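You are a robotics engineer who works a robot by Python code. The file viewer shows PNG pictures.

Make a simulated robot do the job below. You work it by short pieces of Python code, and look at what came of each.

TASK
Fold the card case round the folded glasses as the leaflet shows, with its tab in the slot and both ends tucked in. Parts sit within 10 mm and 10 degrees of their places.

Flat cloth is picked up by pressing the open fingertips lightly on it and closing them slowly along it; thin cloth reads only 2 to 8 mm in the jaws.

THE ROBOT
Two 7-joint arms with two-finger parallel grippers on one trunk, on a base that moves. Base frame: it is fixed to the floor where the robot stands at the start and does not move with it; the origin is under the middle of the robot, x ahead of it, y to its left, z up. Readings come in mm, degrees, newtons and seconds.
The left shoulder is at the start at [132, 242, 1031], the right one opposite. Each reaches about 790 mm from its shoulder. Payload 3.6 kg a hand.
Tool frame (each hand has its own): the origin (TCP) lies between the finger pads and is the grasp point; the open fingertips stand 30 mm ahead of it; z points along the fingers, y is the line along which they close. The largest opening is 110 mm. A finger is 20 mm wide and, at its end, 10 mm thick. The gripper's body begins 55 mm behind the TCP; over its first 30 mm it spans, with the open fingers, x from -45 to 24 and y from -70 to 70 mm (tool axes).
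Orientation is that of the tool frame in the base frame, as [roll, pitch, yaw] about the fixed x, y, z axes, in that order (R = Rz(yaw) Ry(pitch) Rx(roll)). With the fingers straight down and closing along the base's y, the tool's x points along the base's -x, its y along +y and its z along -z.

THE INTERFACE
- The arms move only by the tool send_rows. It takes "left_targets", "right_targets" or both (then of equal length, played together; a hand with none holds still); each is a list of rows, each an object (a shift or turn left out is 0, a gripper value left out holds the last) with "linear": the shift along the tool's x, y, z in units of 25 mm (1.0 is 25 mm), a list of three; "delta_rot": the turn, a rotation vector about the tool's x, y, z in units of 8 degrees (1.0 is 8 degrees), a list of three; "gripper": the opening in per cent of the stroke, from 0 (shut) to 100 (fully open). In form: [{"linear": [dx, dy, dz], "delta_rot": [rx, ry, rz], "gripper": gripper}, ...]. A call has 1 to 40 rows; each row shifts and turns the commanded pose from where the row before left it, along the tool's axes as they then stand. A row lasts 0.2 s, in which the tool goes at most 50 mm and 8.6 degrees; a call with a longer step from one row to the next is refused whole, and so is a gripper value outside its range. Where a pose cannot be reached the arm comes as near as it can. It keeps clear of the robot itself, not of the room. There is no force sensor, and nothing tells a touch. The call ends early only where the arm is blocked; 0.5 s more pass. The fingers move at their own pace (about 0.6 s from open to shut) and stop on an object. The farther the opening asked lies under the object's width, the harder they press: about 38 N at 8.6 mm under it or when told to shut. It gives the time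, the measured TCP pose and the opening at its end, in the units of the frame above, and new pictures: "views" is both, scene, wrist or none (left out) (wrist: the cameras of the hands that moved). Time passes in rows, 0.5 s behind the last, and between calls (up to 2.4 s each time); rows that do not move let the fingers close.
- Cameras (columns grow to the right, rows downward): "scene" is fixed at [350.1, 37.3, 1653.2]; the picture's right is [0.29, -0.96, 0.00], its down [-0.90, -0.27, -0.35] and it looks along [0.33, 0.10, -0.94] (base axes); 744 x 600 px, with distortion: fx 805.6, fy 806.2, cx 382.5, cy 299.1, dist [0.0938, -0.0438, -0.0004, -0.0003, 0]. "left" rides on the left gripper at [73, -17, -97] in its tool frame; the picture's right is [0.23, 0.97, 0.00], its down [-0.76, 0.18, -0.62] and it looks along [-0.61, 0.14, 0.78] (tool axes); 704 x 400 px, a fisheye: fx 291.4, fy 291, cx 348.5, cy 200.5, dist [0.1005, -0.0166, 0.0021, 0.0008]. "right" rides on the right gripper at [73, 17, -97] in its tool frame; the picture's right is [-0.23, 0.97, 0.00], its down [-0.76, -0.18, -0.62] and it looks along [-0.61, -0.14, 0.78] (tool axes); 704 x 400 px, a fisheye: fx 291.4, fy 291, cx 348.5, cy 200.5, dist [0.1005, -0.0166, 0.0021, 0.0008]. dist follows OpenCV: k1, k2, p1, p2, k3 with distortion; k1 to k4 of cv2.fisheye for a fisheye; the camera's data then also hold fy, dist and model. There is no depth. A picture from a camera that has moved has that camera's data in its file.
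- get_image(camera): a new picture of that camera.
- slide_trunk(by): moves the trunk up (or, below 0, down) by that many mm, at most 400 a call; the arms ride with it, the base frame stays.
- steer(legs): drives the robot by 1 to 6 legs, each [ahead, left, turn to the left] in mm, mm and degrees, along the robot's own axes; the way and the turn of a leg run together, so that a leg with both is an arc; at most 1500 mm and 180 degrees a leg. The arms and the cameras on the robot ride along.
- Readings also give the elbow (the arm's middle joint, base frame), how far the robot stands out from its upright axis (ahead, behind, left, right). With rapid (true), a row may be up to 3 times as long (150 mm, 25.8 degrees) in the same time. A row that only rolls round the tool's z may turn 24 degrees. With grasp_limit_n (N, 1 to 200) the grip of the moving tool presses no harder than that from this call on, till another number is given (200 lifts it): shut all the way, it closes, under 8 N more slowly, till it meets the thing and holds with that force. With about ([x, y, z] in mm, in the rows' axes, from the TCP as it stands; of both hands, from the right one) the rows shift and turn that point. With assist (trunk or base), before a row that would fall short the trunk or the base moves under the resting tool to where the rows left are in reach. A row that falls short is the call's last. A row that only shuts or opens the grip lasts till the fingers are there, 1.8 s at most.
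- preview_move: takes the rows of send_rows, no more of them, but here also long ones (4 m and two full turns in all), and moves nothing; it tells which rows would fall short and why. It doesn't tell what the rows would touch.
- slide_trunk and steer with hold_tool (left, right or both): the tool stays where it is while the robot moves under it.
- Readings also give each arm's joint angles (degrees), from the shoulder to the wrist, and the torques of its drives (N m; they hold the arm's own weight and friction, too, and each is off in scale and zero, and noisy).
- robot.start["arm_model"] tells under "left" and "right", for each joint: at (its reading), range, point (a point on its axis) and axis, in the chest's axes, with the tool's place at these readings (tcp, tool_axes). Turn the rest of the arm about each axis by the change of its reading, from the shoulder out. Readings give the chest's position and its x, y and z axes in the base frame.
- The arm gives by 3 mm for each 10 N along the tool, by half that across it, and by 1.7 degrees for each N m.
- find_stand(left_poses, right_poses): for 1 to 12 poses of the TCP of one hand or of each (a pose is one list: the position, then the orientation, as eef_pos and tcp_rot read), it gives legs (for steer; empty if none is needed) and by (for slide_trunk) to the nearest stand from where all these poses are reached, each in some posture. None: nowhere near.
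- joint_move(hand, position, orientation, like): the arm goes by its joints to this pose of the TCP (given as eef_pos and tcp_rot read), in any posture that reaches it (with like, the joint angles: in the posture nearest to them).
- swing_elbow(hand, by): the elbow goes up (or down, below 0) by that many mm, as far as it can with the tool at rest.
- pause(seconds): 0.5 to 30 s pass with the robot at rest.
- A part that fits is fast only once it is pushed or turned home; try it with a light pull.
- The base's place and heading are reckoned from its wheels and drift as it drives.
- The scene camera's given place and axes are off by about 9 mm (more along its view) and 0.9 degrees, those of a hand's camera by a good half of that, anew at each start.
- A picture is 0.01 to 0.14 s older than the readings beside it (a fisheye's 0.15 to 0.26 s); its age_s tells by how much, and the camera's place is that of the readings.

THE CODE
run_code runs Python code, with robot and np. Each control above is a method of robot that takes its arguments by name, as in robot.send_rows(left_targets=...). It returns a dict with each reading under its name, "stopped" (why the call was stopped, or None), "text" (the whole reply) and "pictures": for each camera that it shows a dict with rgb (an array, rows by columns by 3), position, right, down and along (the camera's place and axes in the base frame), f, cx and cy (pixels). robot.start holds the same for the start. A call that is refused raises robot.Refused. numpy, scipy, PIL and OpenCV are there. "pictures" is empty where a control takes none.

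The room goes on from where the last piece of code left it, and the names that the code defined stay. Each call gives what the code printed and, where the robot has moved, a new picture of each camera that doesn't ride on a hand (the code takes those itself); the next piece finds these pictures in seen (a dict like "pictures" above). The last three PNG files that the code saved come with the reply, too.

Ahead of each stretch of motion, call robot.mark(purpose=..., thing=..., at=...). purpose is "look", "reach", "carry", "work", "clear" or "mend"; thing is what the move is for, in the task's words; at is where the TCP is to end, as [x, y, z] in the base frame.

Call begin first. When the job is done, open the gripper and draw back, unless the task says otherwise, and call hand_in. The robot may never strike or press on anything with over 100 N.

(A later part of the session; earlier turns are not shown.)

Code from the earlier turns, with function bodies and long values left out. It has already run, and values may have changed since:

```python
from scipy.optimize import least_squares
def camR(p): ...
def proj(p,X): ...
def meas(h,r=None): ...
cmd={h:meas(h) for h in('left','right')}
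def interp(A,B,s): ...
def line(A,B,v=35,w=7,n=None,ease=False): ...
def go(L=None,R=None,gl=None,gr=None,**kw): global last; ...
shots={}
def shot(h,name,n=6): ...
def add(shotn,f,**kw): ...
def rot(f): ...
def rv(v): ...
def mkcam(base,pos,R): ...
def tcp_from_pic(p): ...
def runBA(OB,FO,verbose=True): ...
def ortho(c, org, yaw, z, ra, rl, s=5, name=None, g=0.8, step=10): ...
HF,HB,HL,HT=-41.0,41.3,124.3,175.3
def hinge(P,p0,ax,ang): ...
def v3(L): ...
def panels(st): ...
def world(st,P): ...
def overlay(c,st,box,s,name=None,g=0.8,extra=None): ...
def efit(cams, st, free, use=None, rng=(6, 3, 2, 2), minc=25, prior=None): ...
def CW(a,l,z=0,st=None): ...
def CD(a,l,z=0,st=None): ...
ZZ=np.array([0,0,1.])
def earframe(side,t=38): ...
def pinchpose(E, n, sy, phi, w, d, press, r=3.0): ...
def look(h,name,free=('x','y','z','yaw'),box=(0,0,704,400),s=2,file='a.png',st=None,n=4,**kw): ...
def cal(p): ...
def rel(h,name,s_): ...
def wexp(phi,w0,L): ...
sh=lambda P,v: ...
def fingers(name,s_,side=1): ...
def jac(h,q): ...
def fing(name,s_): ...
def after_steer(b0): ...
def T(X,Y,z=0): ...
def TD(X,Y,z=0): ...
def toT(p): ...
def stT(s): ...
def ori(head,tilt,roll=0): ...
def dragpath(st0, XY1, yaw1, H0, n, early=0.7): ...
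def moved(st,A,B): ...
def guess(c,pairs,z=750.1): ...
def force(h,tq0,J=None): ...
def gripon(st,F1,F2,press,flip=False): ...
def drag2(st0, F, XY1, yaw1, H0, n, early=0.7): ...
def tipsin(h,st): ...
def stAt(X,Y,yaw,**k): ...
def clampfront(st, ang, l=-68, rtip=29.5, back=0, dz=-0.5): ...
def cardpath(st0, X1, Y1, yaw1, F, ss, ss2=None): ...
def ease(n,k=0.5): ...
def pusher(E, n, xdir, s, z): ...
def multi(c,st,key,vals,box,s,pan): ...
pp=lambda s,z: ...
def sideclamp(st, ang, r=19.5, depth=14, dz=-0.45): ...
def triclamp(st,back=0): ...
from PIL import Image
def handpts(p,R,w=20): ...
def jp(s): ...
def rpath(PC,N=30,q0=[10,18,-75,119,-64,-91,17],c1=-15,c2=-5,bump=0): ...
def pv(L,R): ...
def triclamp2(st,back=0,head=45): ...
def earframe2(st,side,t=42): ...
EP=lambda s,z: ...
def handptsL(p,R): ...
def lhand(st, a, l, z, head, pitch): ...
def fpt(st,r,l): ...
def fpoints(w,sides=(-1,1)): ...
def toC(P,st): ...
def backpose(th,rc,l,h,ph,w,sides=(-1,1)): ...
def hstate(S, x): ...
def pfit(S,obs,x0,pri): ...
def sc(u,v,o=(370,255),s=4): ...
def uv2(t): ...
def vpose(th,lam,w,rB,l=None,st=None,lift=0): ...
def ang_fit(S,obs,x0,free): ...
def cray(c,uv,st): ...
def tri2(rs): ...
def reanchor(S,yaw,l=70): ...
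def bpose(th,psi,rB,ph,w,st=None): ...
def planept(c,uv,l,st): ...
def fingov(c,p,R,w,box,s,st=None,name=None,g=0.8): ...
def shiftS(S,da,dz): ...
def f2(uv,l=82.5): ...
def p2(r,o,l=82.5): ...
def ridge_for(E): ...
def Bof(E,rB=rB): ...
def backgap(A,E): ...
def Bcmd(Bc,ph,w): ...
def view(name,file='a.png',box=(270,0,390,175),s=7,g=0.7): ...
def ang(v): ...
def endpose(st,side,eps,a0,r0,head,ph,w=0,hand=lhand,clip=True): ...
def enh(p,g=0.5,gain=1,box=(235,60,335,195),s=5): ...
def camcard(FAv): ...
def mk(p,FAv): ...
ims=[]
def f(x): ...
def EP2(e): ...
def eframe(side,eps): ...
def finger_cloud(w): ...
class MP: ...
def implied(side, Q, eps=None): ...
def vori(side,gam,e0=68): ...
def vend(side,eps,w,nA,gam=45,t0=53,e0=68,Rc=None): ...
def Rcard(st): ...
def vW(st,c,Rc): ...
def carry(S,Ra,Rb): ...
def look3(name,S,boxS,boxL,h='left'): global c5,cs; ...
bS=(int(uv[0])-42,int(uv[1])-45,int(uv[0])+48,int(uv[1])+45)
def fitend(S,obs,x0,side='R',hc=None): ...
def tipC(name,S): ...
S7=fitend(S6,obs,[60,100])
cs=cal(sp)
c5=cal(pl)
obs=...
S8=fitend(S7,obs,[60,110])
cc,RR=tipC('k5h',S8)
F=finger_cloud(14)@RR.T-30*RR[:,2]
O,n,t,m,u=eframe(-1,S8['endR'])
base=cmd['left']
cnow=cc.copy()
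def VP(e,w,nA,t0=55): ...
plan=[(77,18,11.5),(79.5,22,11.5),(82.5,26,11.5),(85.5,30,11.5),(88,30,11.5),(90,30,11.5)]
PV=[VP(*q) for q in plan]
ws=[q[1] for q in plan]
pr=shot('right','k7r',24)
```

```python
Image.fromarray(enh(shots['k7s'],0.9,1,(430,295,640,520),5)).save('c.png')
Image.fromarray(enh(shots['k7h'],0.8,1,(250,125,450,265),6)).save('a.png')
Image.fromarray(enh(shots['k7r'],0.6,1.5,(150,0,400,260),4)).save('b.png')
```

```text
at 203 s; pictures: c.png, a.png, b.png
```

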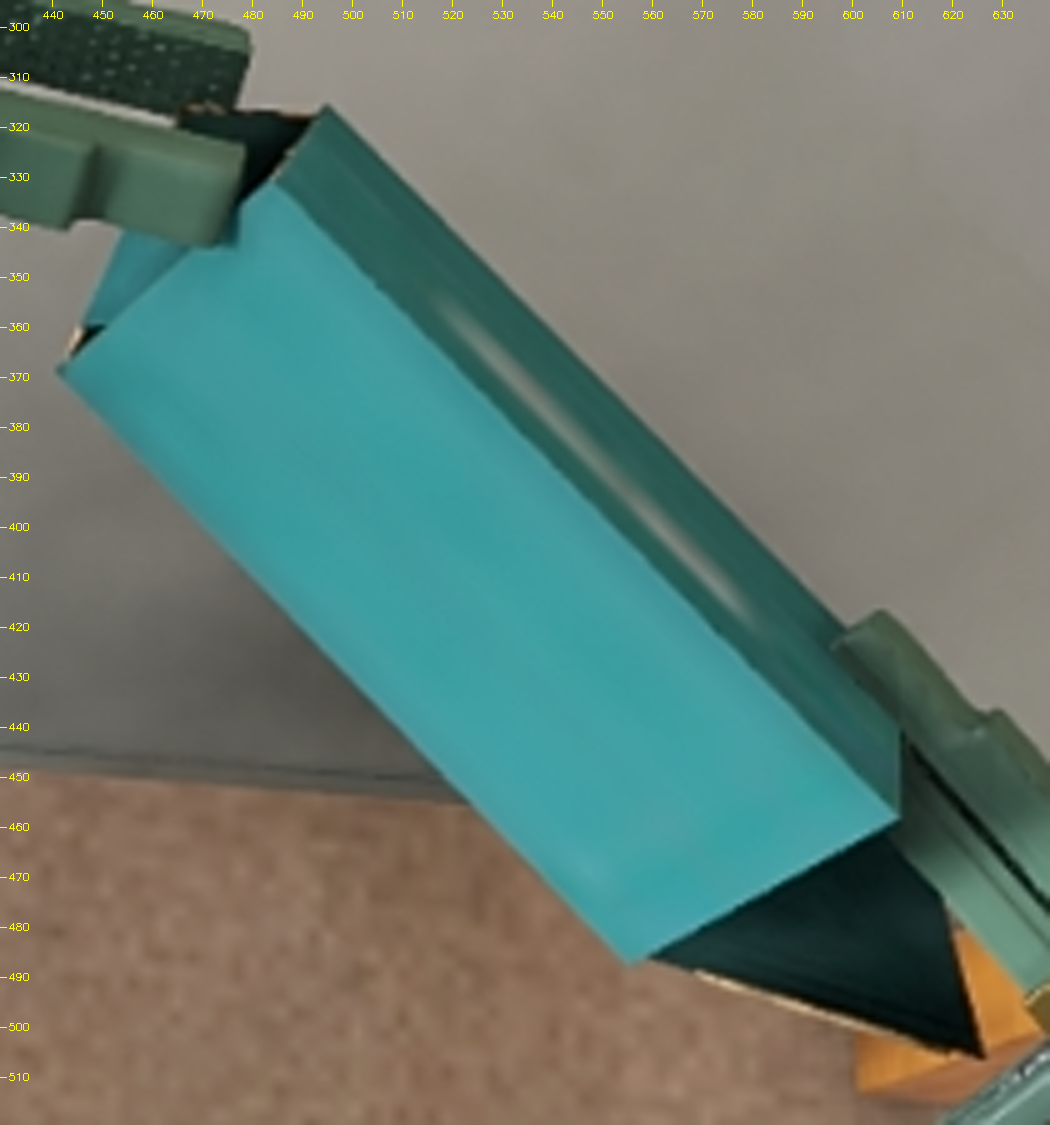

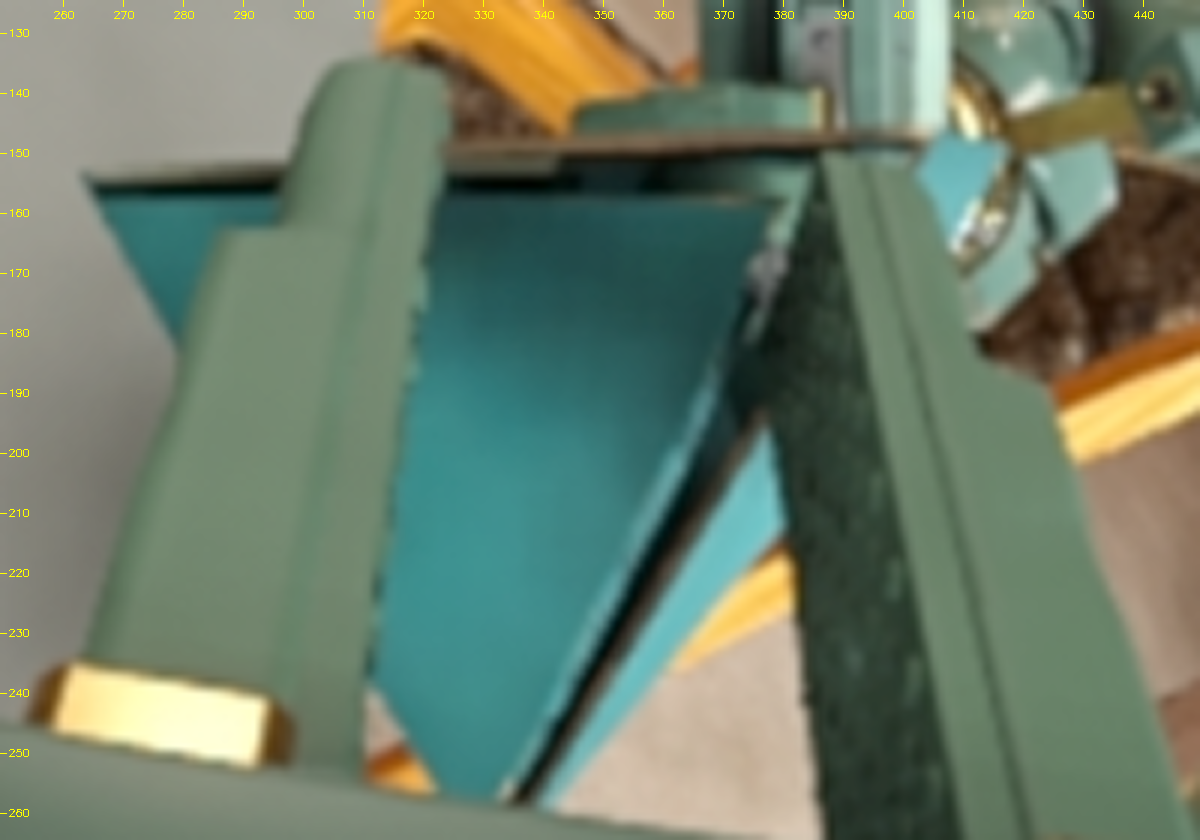

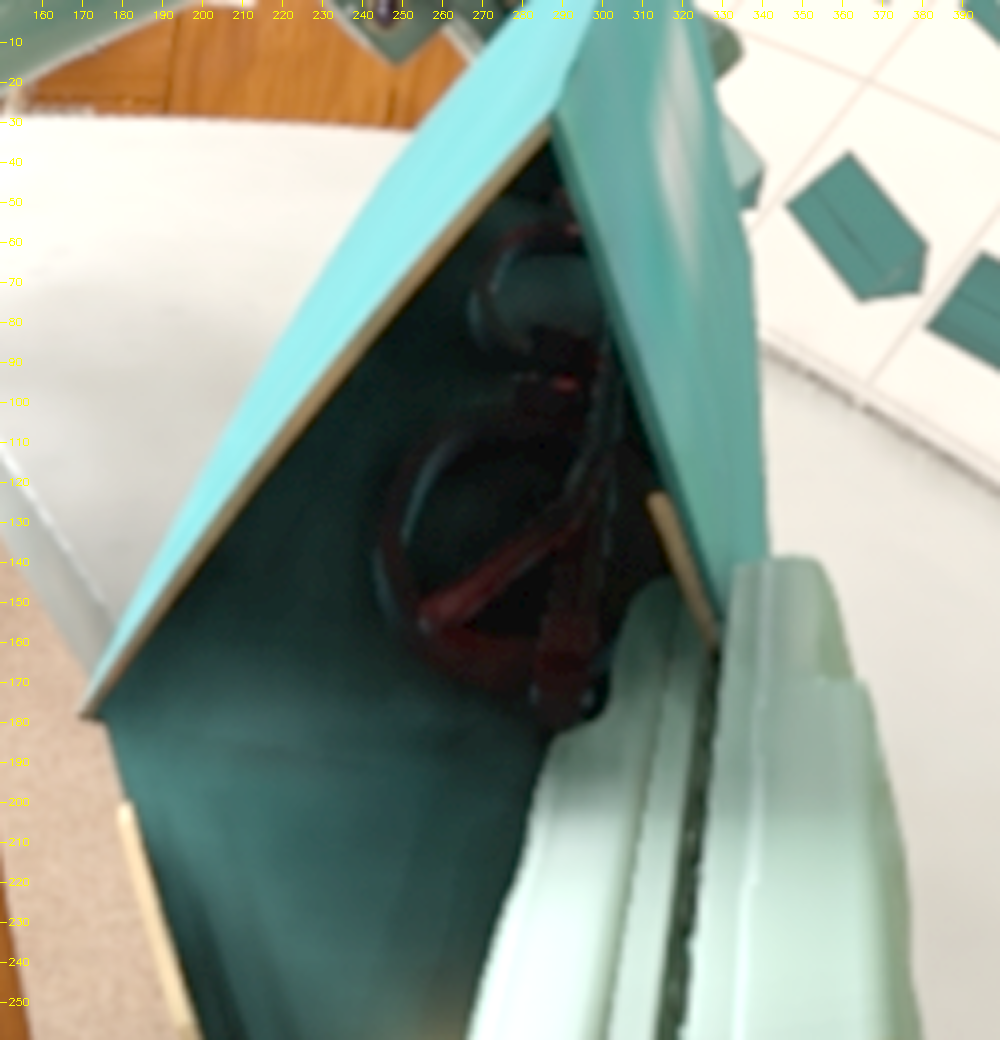

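```python
cs=cal(shots['k7s']); c5=cal(shots['k7h']); c4=cal(shots['k7r'])
def fitall(S,obs,x0,side='R',pri=[.05,.05,.05,.05,.05,.05]):
    keys=['x','y','z','yaw','pitch','roll','end'+side,'ear'+side]
    def mk_(x): return {**S,**{k:S.get(k,0)+v for k,v in zip(keys[:6],x[:6])},keys[6]:x[6],keys[7]:x[7]}
    def f(x):
        s=mk_(x); pn=panels(s)
        r=[(proj(c,world(s,pn[k][i:i+1])+(x[8:11] if c is cs else x[11:14] if c is oc else 0))[0]-u)*w for c,k,i,u,w in obs]
        return np.r_[np.concatenate(r),np.array(x[:6])*pri,x[8:]*0.4,0.02*(x[6:8]-x0)]
    r=least_squares(f,np.r_[np.zeros(6),x0,np.zeros(6)]); print(r.x.round(1)); print(r.fun.round(1)); return mk_(r.x)
oc=c4
obs=[(cs,'endR',1,(465,315.8),.7),(cs,'back',2,(484,330.3),1),(cs,'front',3,(495,315.3),1),(cs,'back',3,(440.7,368.5),1),(cs,'back',0,(555,487.3),1),(cs,'back',1,(609.3,458),1),(cs,'earR',4,(446,359.7),.6),
     (c5,'endR',1,(379.5,157.5),.6),(c5,'back',2,(406,147),.5),(c5,'front',3,(263,153.5),.6),(c5,'back',1,(417,148.5),.4),
     (c4,'back',0,(170,178),.5),(c4,'back',1,(288,29),.5),(c4,'front',1,(313.5,122.5),.5),(c4,'front',3,(337,62),.3)]
S9=fitall(S8,obs,[72,90]); print({k:round(float(v),1) for k,v in S9.items()})
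cc,RR=tipC('k7h',S9); F=finger_cloud(30)@RR.T-30*RR[:,2]; h=len(F)//2
print(cc,'A',implied(-1,cc+F[:h]),'B',implied(-1,cc+F[h:],S9['endR']))
Q=cc+F[h:]; ub,mb=uv2(119.3); W=Q[:,[0,2]]-[HB,0]; dn=W@mb; k=np.argmin(np.maximum(np.abs(dn-.45)-.45,0)**2+np.maximum(-Q[:,1]-82.5,0)**2+np.maximum(W@ub-83.5,0)**2); print('B closest',Q[k],dn[k],(W@ub)[k],RR.T@(Q[k]-cc))
Image.fromarray(overlay(cs,S9,(430,295,640,520),5)).save('c.png')
```

```text
[-6.9 -0.8  4.5  5.1  1.1 -6.3 69.8 90.   0.8 -0.1 -0.2  0.7 -0.3 -0.2]
[-0.1 -0.7 -0.4  0.4 -0.  -0.2 -0.   0.4  0.7  0.  -0.1 -0.  -0.1 -0.1  0.5 -0.4 -0.6  0.2 -0.2 -0.1 -0.1  0.9 -0.5 -0.4 -0.2  0.3  0.4 -0.1  0.5  0.1 -0.3
 -0.   0.2  0.3  0.1 -0.3  0.3 -0.1 -0.1  0.3 -0.1 -0.1 -0.   0. ]
{'x': 578.3, 'y': -49.7, 'z': 834.1, 'yaw': -208.4, 'front': 121.6, 'back': 119.3, 'lid': 121.6, 'tab': 90.0, 'earR': 90.0, 'earL': 89.0, 'pitch': 1.7, 'roll': -9.7, 'endR': 69.8}
[ -7.79 -91.67  46.99] A (np.float64(71.05527733153828), nan, np.float64(33.33779131108681)) B (np.float64(92.35934670039198), np.float64(101.4197693683715), np.float64(0.0))
B closest [ 11.2  -80.04  53.73] 0.04149120385312082 61.589822432499645 [-10.  21.   0.]
at 203 s; pictures: c.png
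```

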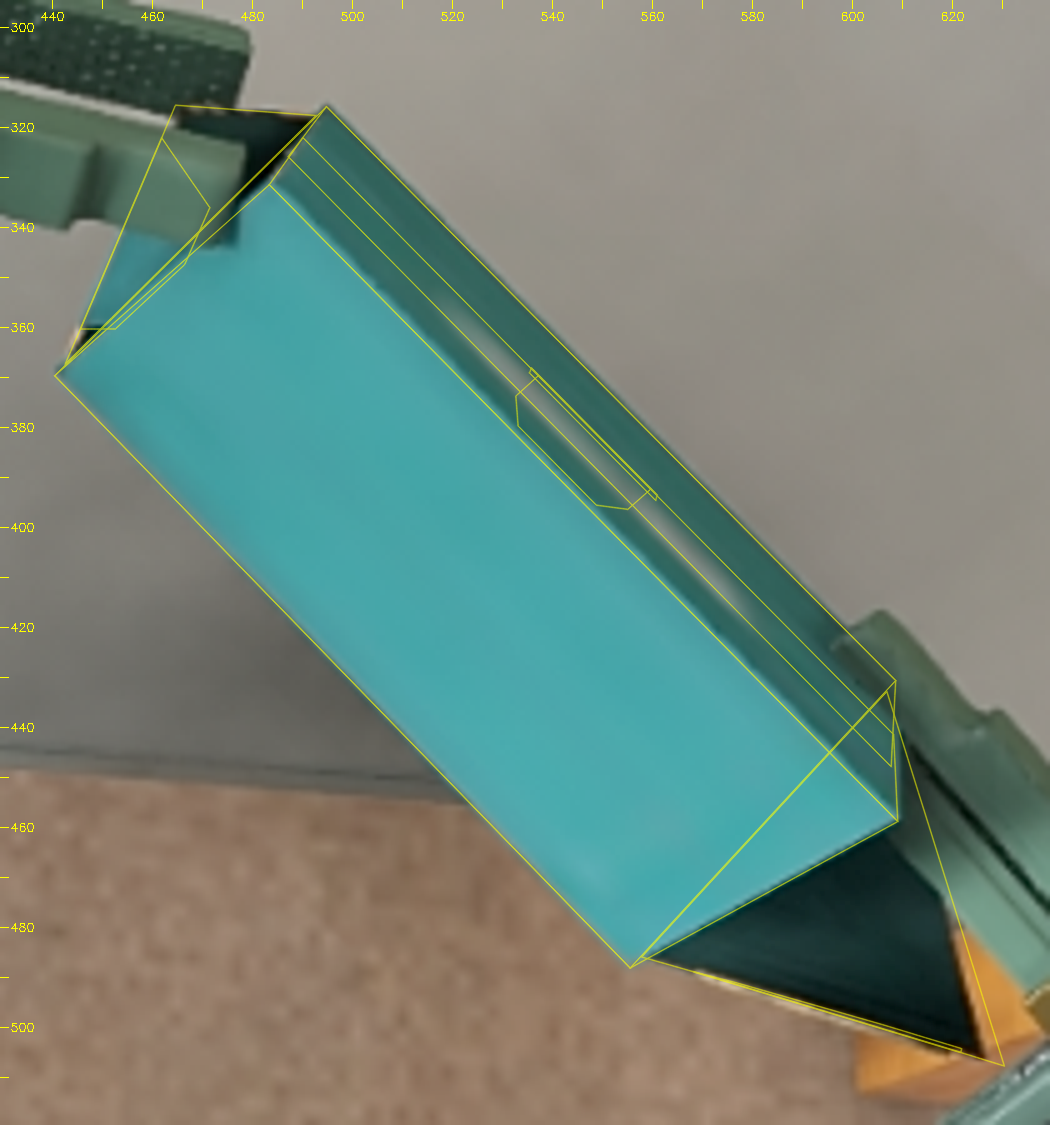

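```python
print(vend(-1,70,30,12,Rc=RR,t0=52))
tgt,_,im=vend(-1,58,20,11,Rc=RR,t0=52); print(tgt,im,cc)
S9c=rel('left','k7h',S9); p,R=meas('left'); print(cmd['left'][0]-p)
a,R=tcp_from_pic(shots['k7h'])
Ptg=(a+Rcard(S9)@(tgt-cc)+CD(0,-3,0,S9)+np.array([0.5,-0.3,0.5]),cmd['left'][1])
mid=(cmd['left'][0]+Rcard(S9)@np.array([2,-9,0]),cmd['left'][1])
P=line(cmd['left'],mid,n=2)+line(mid,Ptg,n=3)+[Ptg]
robot.mark(purpose='mend',thing='far end of the card case',at=[float(v) for v in Ptg[0]])
go(P,None,gl=[30,30,27,23.5,20,20])
pl=shot('left','k8h',8); sp=shot('scene','k8s',8); pr=shot('right','k8r',16); cs=cal(sp); c5=cal(pl); c4=cal(pr)
Image.fromarray(enh(sp,0.9,1,(430,285,640,510),5)).save('c.png')
Image.fromarray(enh(pl,0.8,1,(260,115,460,265),6)).save('a.png')
Image.fromarray(enh(pr,0.6,1.5,(150,0,400,260),4)).save('b.png')
```

```text
(array([  5.97, -95.24,  55.13]), array([[-0.54,  0.65, -0.54],
       [-0.4 ,  0.36,  0.84],
       [ 0.74,  0.67,  0.06]]), array([ nan, 10.9]))
[   3.61 -105.5    47.96] [73.5 14.1] [ -7.79 -91.67  46.99]
[ 0.23 -4.51 -0.73]
left at [616.4  69.5 899.9] err [-2.4  0.1 -1.7] [-0.2 -0.  -0.2] w 20.3 q [56.9, 0.8, 3.0, 78.6, 137.8, -129.5, -160.8] tq [15.42, -0.46, -0.14, 5.2, 0.98, 0.81, 0.05]
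t 204.8 chest [170.6, -112.9, 1037.5]
at 205 s; pictures: scene, c.png, a.png, b.png
```

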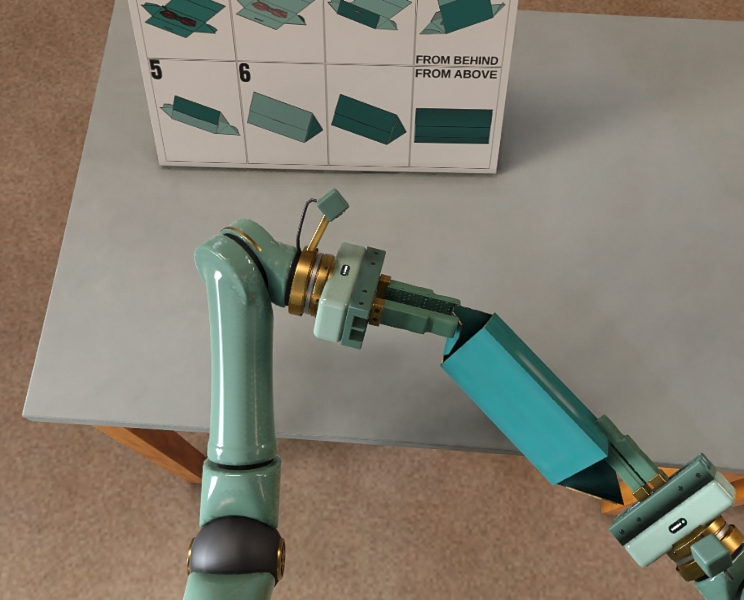

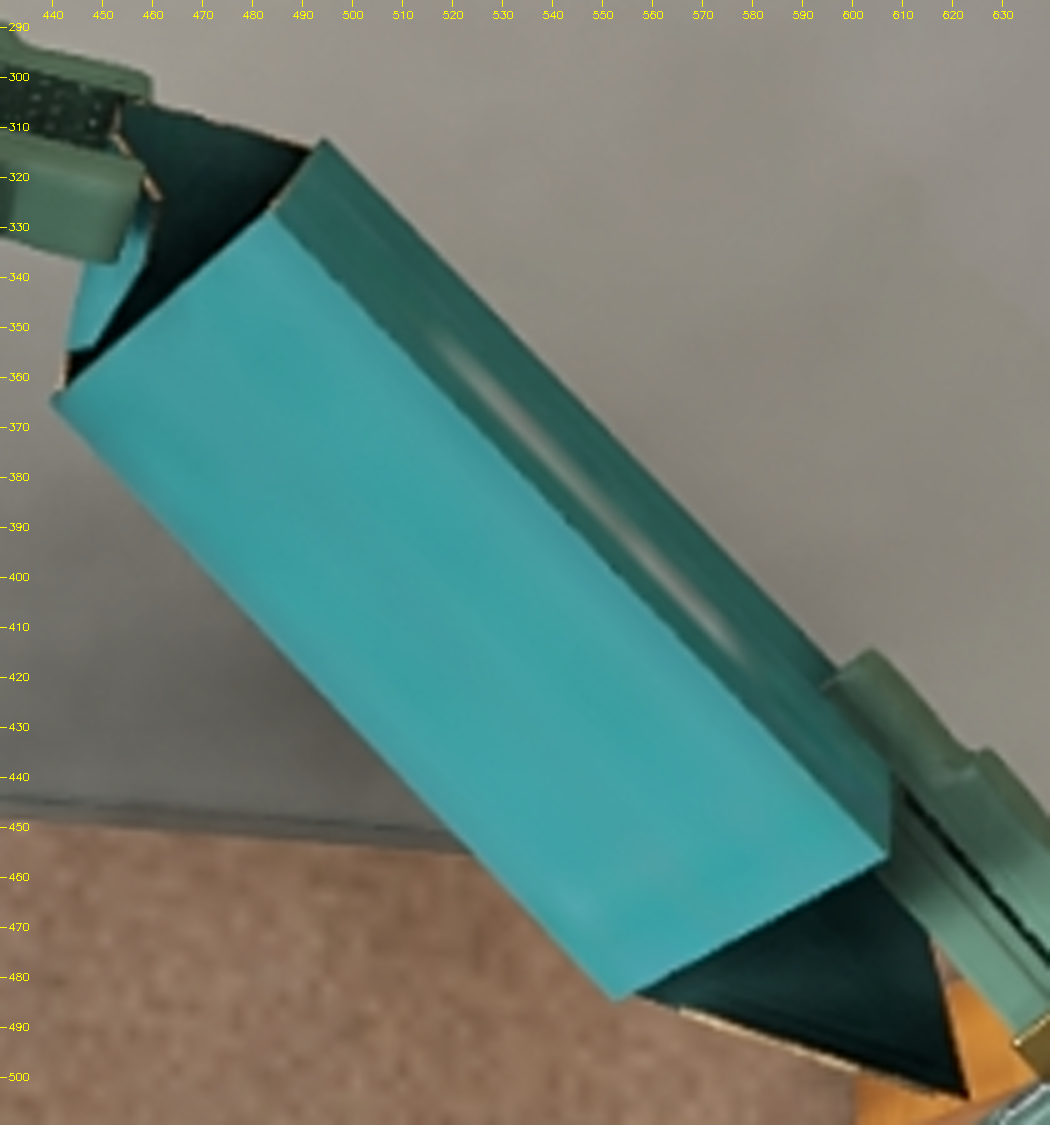

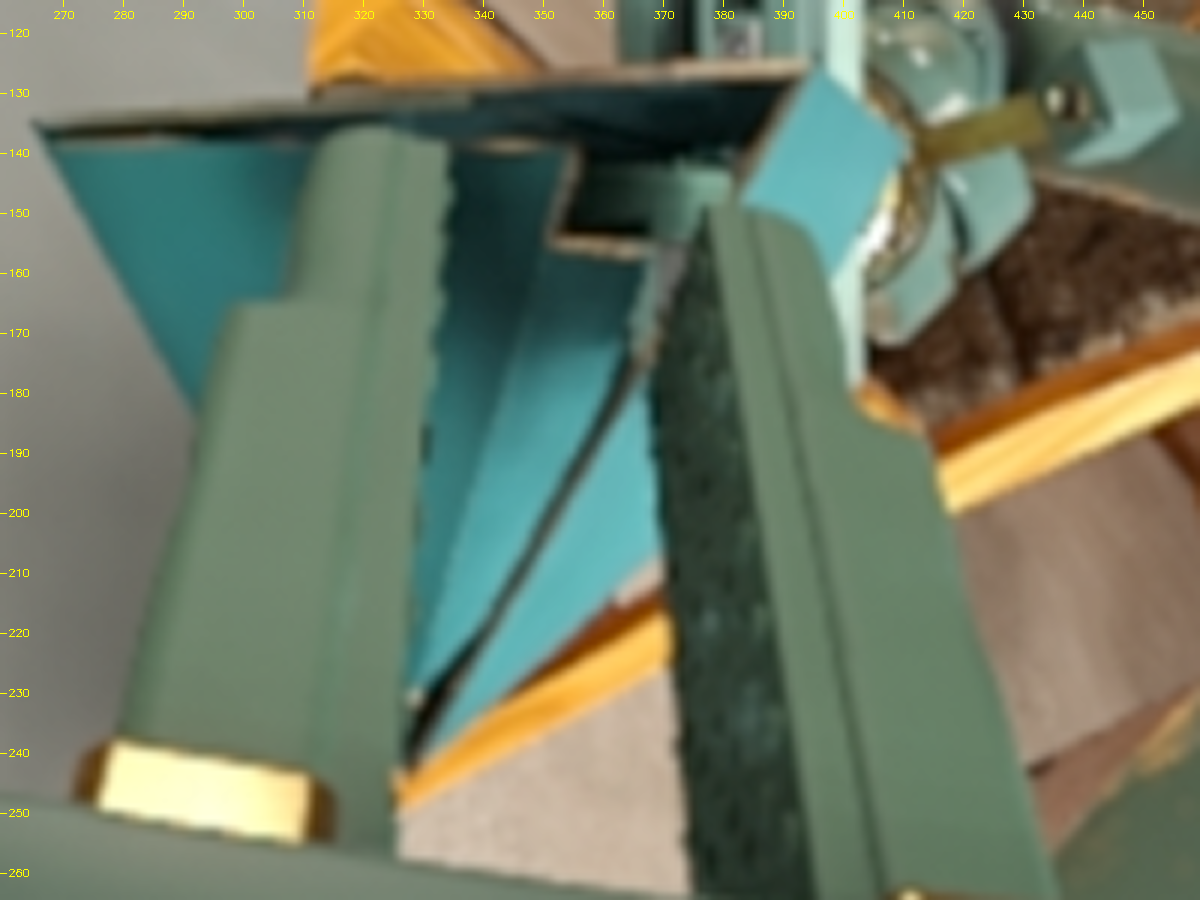

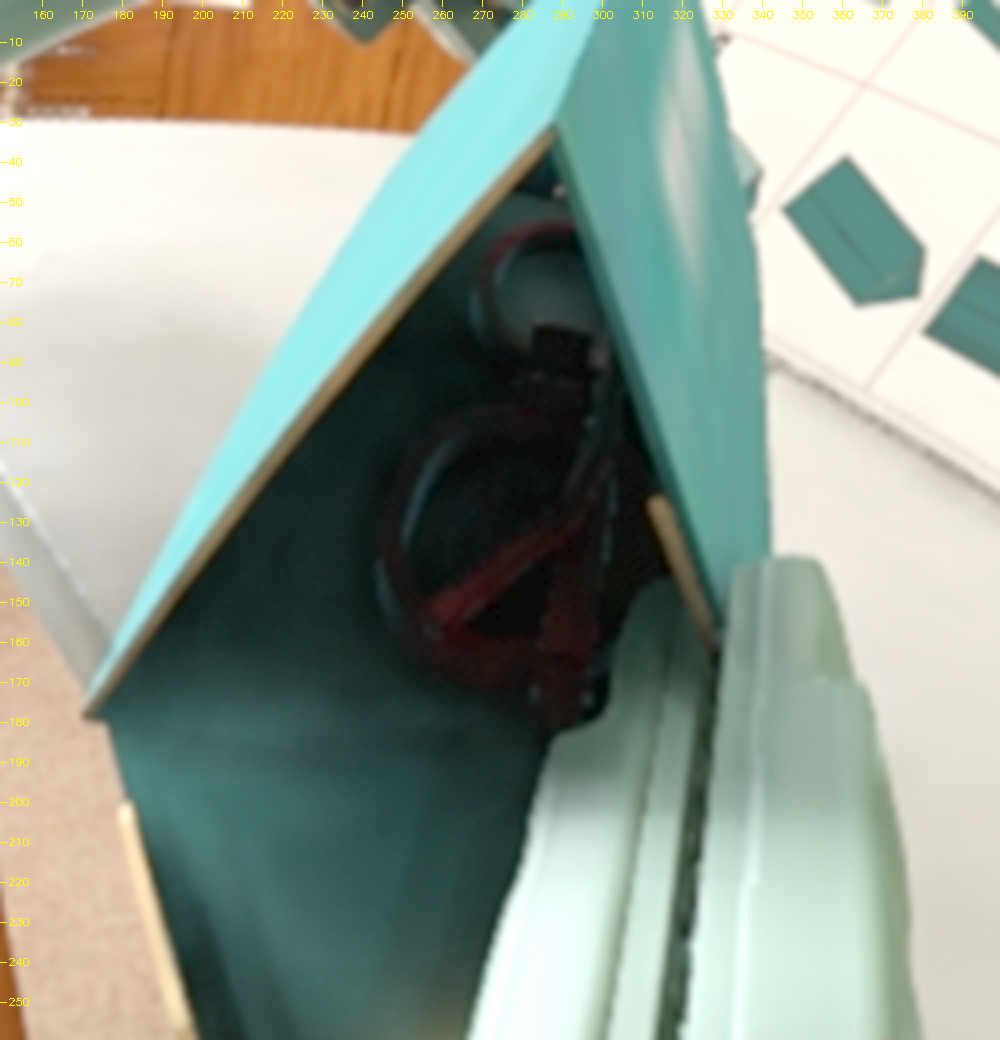

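```python
oc=c4
obs=[(cs,'endR',1,(453.8,303.3),.7),(cs,'earR',1,(461.3,324),.8),(cs,'earR',0,(452,311),.6),(cs,'back',2,(483.5,326),1),(cs,'front',3,(494.3,312),1),(cs,'back',3,(439,364),1),(cs,'back',0,(552.3,484.7),1),(cs,'back',1,(607,456),1),(cs,'earR',4,(443,354.5),.6),
     (c5,'endR',1,(356,138.5),.6),(c5,'earR',0,(351.5,154),.6),(c5,'earR',1,(367.5,156.5),.6),(c5,'back',2,(395.5,125),.6),(c5,'front',3,(265,135),.6),(c5,'back',1,(411,140.5),.4),
     (c4,'back',0,(170.5,178),.5),(c4,'back',1,(288.3,30.5),.5),(c4,'front',1,(313.3,123.5),.5)]
S10=fitall(S9,obs,[55,85]); print({k:round(float(v),1) for k,v in S10.items()})
cc,RR=tipC('k8h',S10); print(cc)
# glasses, seen from the right camera in the card frame
def gl_ortho(p,S,gain=4):
    c=dict(cal(p)); Rc_=Rcard(S); o=np.array([S['x'],S['y'],S['z']]); c2=mkcam(p,Rc_.T@(c['position']-o),Rc_.T@camR(c)); c2['rgb']=np.clip(p['rgb'].astype(float)*gain,0,255).astype(np.uint8)
    return ortho(c2,(0,0),0,4.0,(-45,45),(-90,90),s=6,g=0.55)
obsR=[(c4,'back',0,(170.5,178),1),(c4,'back',1,(288.3,30.5),1),(c4,'front',1,(313.3,123.5),1),(c4,'front',3,(337.3,61),.5)]
def fitpose(S,obs,pri=[.15,.15,.15,.5,.5,.5]):
    keys=['x','y','z','yaw','pitch','roll']
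    mk_=lambda x:{**S,**{k:S.get(k,0)+v for k,v in zip(keys,x)}}
    def f(x):
        s=mk_(x); pn=panels(s); return np.r_[np.concatenate([(proj(c,world(s,pn[k][i:i+1]))[0]-u)*w for c,k,i,u,w in obs]),x*pri]
    r=least_squares(f,np.zeros(6)); print(r.x.round(1),r.fun.round(1)); return mk_(r.x)
S10r=fitpose(S10,obsR)
Image.fromarray(np.vstack([ims[0],gl_ortho(pr,S10r)])).save('b.png')
```

```text
[ 0.5  3.4  0.7 -0.6 -0.1 -0.4 57.7 86.8  2.3 -0.8  1.1  1.3 -1.  -0. ]
[ 0.1 -0.4  0.2 -0.3  0.2 -0.4 -0.8  1.  -0.1 -0.3  0.2  0.9  0.4 -0.1 -0.3 -0.2  0.1 -0.  -0.2 -0.6 -0.3 -0.2  0.6 -0.5 -0.2  0.9 -0.1  0.1 -0.  -0.1 -0.4
 -0.5 -0.3  0.3  0.5 -0.   0.   0.2  0.  -0.  -0.  -0.   0.9 -0.3  0.4  0.5 -0.4 -0.   0.1  0. ]
{'x': 578.8, 'y': -46.3, 'z': 834.8, 'yaw': -209.1, 'front': 121.6, 'back': 119.3, 'lid': 121.6, 'tab': 90.0, 'earR': 86.8, 'earL': 89.0, 'pitch': 1.7, 'roll': -10.2, 'endR': 57.7}
[   5.77 -105.36   46.14]
[ 0.5 -0.  -0.3  0.9  0.2  0.1] [-0.7 -0.2 -0.5  0.7  1.1 -0.7  0.4  0.3  0.1 -0.  -0.   0.4  0.1  0.1]
at 205 s; pictures: b.png
```

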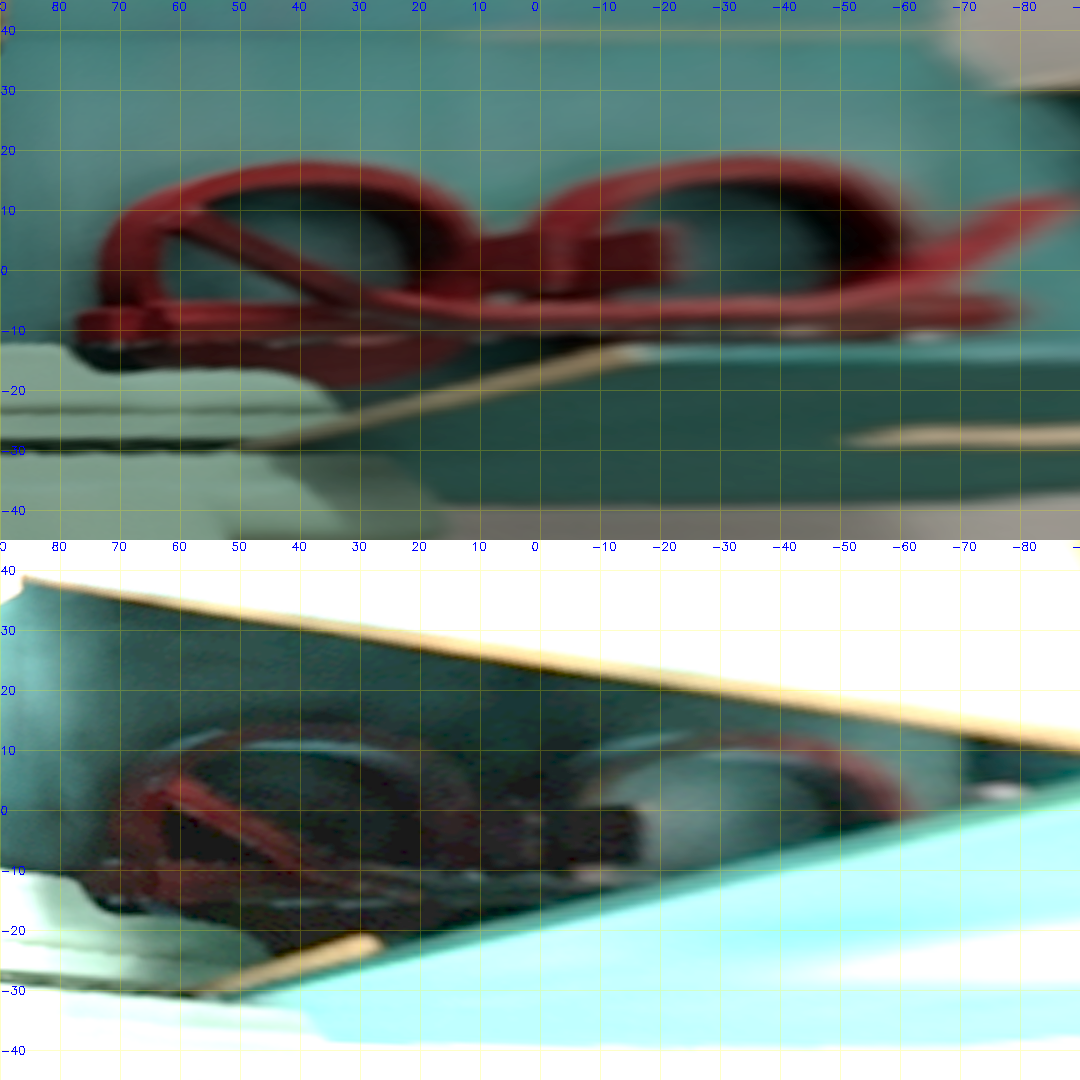

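```python
def Sinterp(Sa,Sb,s): return {**Sa,**{k:Sa.get(k,0)+(Sb.get(k,0)-Sa.get(k,0))*s for k in ('x','y','z','yaw','pitch','roll')}}
def attach(Sa,Sb,P):
    dR=Rcard(Sb)@Rcard(Sa).T; return np.array([Sb['x'],Sb['y'],Sb['z']])+dR@(P[0]-[Sa['x'],Sa['y'],Sa['z']]),dR@P[1]
def place(S,pc,pw,**k):
    s={**S,**k,'x':0,'y':0,'z':0}; o=pw-world(s,np.array(pc,float)); s.update(x=o[0],y=o[1],z=o[2]); return s
pc=[-31,76,17]
S11=place(S10,pc,world(S10,np.array(pc,float))-ZZ*8,yaw=-213.5,pitch=1.0,roll=0.0)
N=8; Sm=[Sinterp(S10,S11,s) for s in ease(N)]
PRm=[attach(S10,s,cmd['right']) for s in Sm]
tgt,Rc,im=vend(-1,60,14,11.5,t0=54); print(tgt,im)
dL=cmd['left'][0]-tcp_from_pic(shots['k8h'])[0]; print(dL)
PLm=[sh(vW(Sx,*interp((cc,RR),(tgt,Rc),s)),dL) for Sx,s in zip(Sm,ease(N))]
print(pv(PLm,PRm))
robot.mark(purpose='mend',thing='far end of the card case',at=[float(v) for v in PLm[-1][0]])
go(PLm+[PLm[-1]]*2,PRm+[PRm[-1]]*2,gl=[20]*5+[17]+[14]*4,gr=0,grasp_limit_n=200)
look3('k9',{**S11,'endR':60,'earR':104},bS,(260,50,450,250))
```

```text
[   0.03 -104.95   47.44] [106.9  11.8]
[ 2.06 -1.33  0.91]
every row is in reach
left at [640.4  65.6 863. ] err [-0.9 -1.9 -0.3] [0.1 0.  0.1] w 14.2 q [58.6, -2.5, 6.9, 67.8, 133.0, -131.8, -168.7] tq [15.19, -0.85, -0.53, 5.73, 0.89, 0.82, 0.02]
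right at [ 556.4 -145.1  833.8] err [ 1.9  0.2 -0.5] [ 0.6 -0.1  0. ] w 0.9 q [37.9, 58.2, -56.0, 140.5, 150.2, 40.9, 24.5] tq [7.21, 4.06, 2.87, 3.86, -0.35, -0.6, -0.08]
t 207.5 chest [170.9, -112.9, 1037.0]
at 208 s; pictures: scene, c.png, a.png
```

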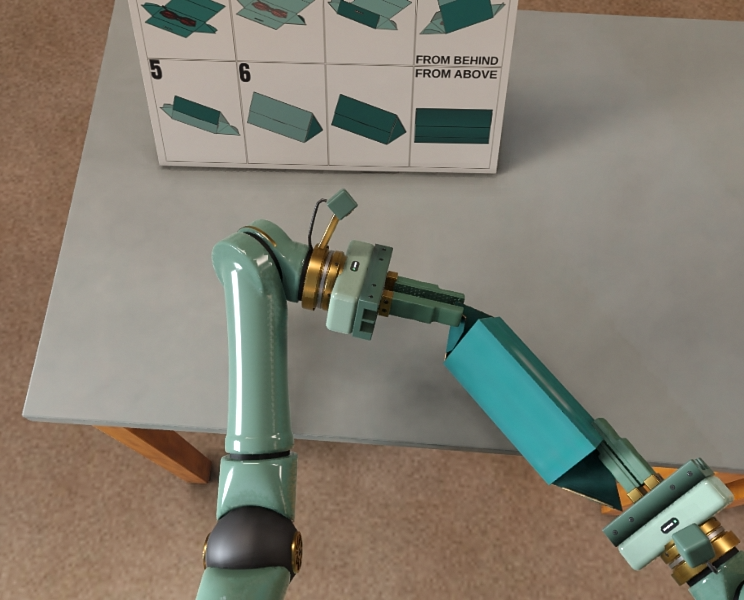

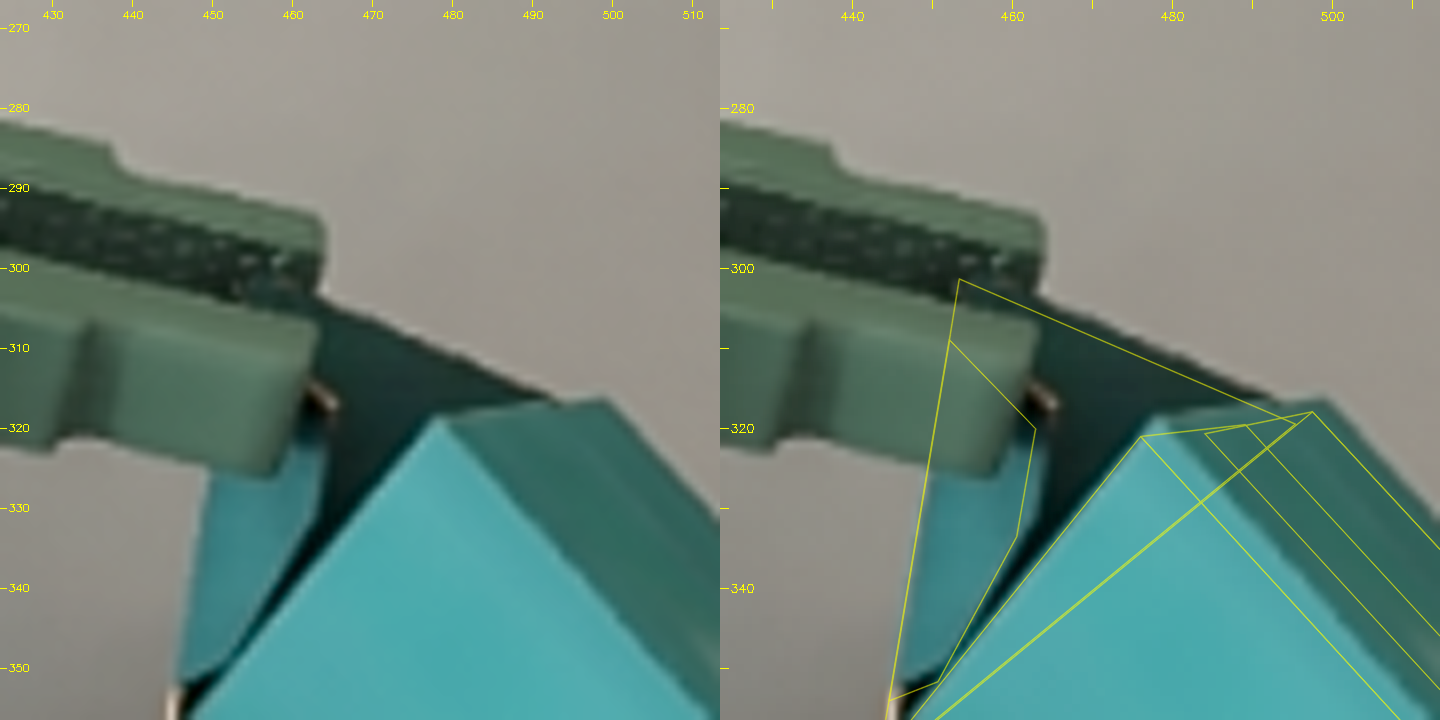

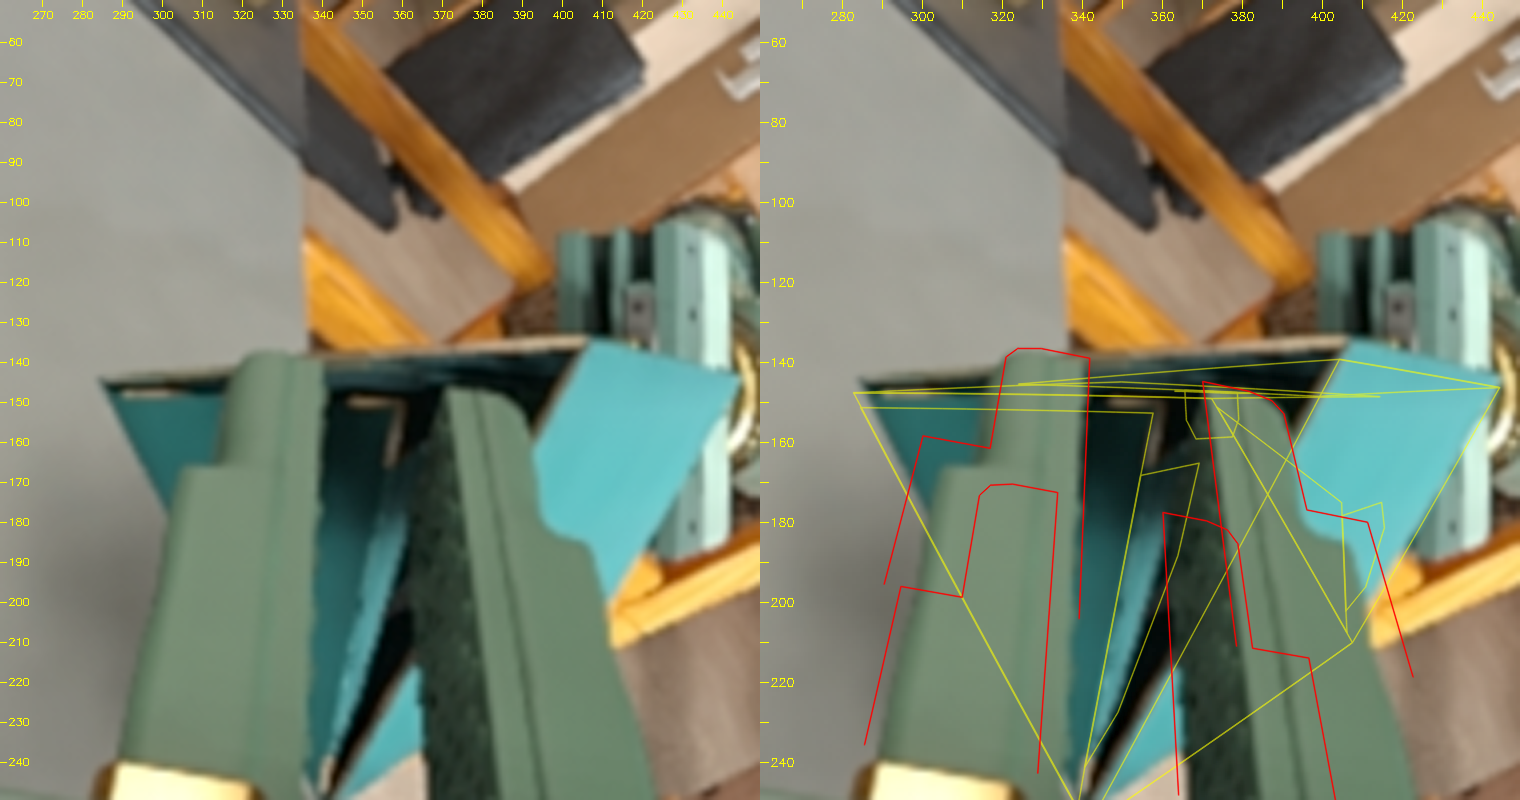

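```python
obs=[(cs,'endR',1,(455,299),.4),(cs,'earR',1,(465.7,317.3),1),(cs,'earR',2,(462.5,331),.4),(cs,'earR',3,(452,349),.6),(cs,'earR',4,(445.3,351.5),.7),(cs,'back',2,(478.3,318.3),1),(cs,'front',3,(499,316),1),
     (c5,'earR',0,(357,165),.5),(c5,'endR',1,(360.5,149),.5),(c5,'back',2,(407,133.5),.6),(c5,'front',3,(284,144),.6),(c5,'back',3,(339,249),.4)]
S12=fitend(S11,obs,[60,106])
cc,RR=tipC('k9h',S12); F=finger_cloud(14)@RR.T-30*RR[:,2]; print(cc,implied(-1,cc+F,S12['endR']),implied(-1,cc+F[:len(F)//2])[0])
base=cmd['left']; cnow=cc.copy()
def VP(e,w,nA,t0=55): return sh(base,Rcard(S12)@(vend(-1,e,w,nA,t0=t0)[0]-cnow))
plan=[(63,14,11.5,54.5),(67,14,12,55),(71,14,12,55),(74.5,14,12,55),(75,14,12,55),(75.5,14,8,54),(76,14,4,52),(76.5,18,3,50)]
for q in plan: print(vend(-1,*q[:3],t0=q[3])[0].round(1),vend(-1,*q[:3],t0=q[3])[2])
PV=[VP(*q) for q in plan]
robot.mark(purpose='work',thing='far end of the card case',at=[float(v) for v in VP(90,22,4,48)[0]])
go(PV+[PV[-1]],None,gl=[14]*8+[18])
print(force('left',np.array([15.5,-1.2,-0.45,5.5,0.95,0.85,0.03])))
look3('k10',{**S12,'endR':76,'earR':88},bS,(260,50,450,250))
```

```text
[  1.5  -1.5   1.7   0.2   0.1  -0.2  59.8 110.4  -0.1  -1.1]
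[-0.1  0.  -0.3 -0.1  0.2 -0.1  0.4  0.1  0.6  0.3 -0.5  0.6  0.  -0.6 -0.1 -0.8 -0.3 -0.7 -0.5  0.8 -0.  -0.2  1.5  1.3  0.2 -0.2  0.3  0.1  0.1 -0.1 -0.
 -0.3]
[  -0.08 -106.2    46.73] (np.float64(71.6806569177043), np.float64(109.86217629270035), np.float64(13.146765590988029)) 58.46360323647413
[  -0.2 -102.7   49.2] [104.6   9.6]
[ -0.9 -99.3  51. ] [104.7   6.2]
[ -0.9 -96.3  52.2] [103.4   3.3]
[ -0.9 -93.9  53. ] [102.7   1.1]
[ -0.9 -93.5  53.1] [102.5   0.9]
[  3.1 -93.5  54.3] [75.6  2.6]
[  7.5 -93.2  54.7] [56.3  4.7]
[ 10.6 -91.4  54.7] [45.9  7.6]
left at [623.6  60.8 870.8] err [-0.5 -0.3 -0.3] [-0.2 -0.1  0.3] w 18.4 q [55.0, -2.4, 5.8, 75.2, 134.2, -130.5, -165.5] tq [14.63, -1.27, -0.89, 6.03, 1.13, 0.91, 0.11]
t 210.3 chest [170.9, -112.9, 1037.0]
[-1.66 -0.5   0.33]
at 210 s; pictures: scene, c.png, a.png
```

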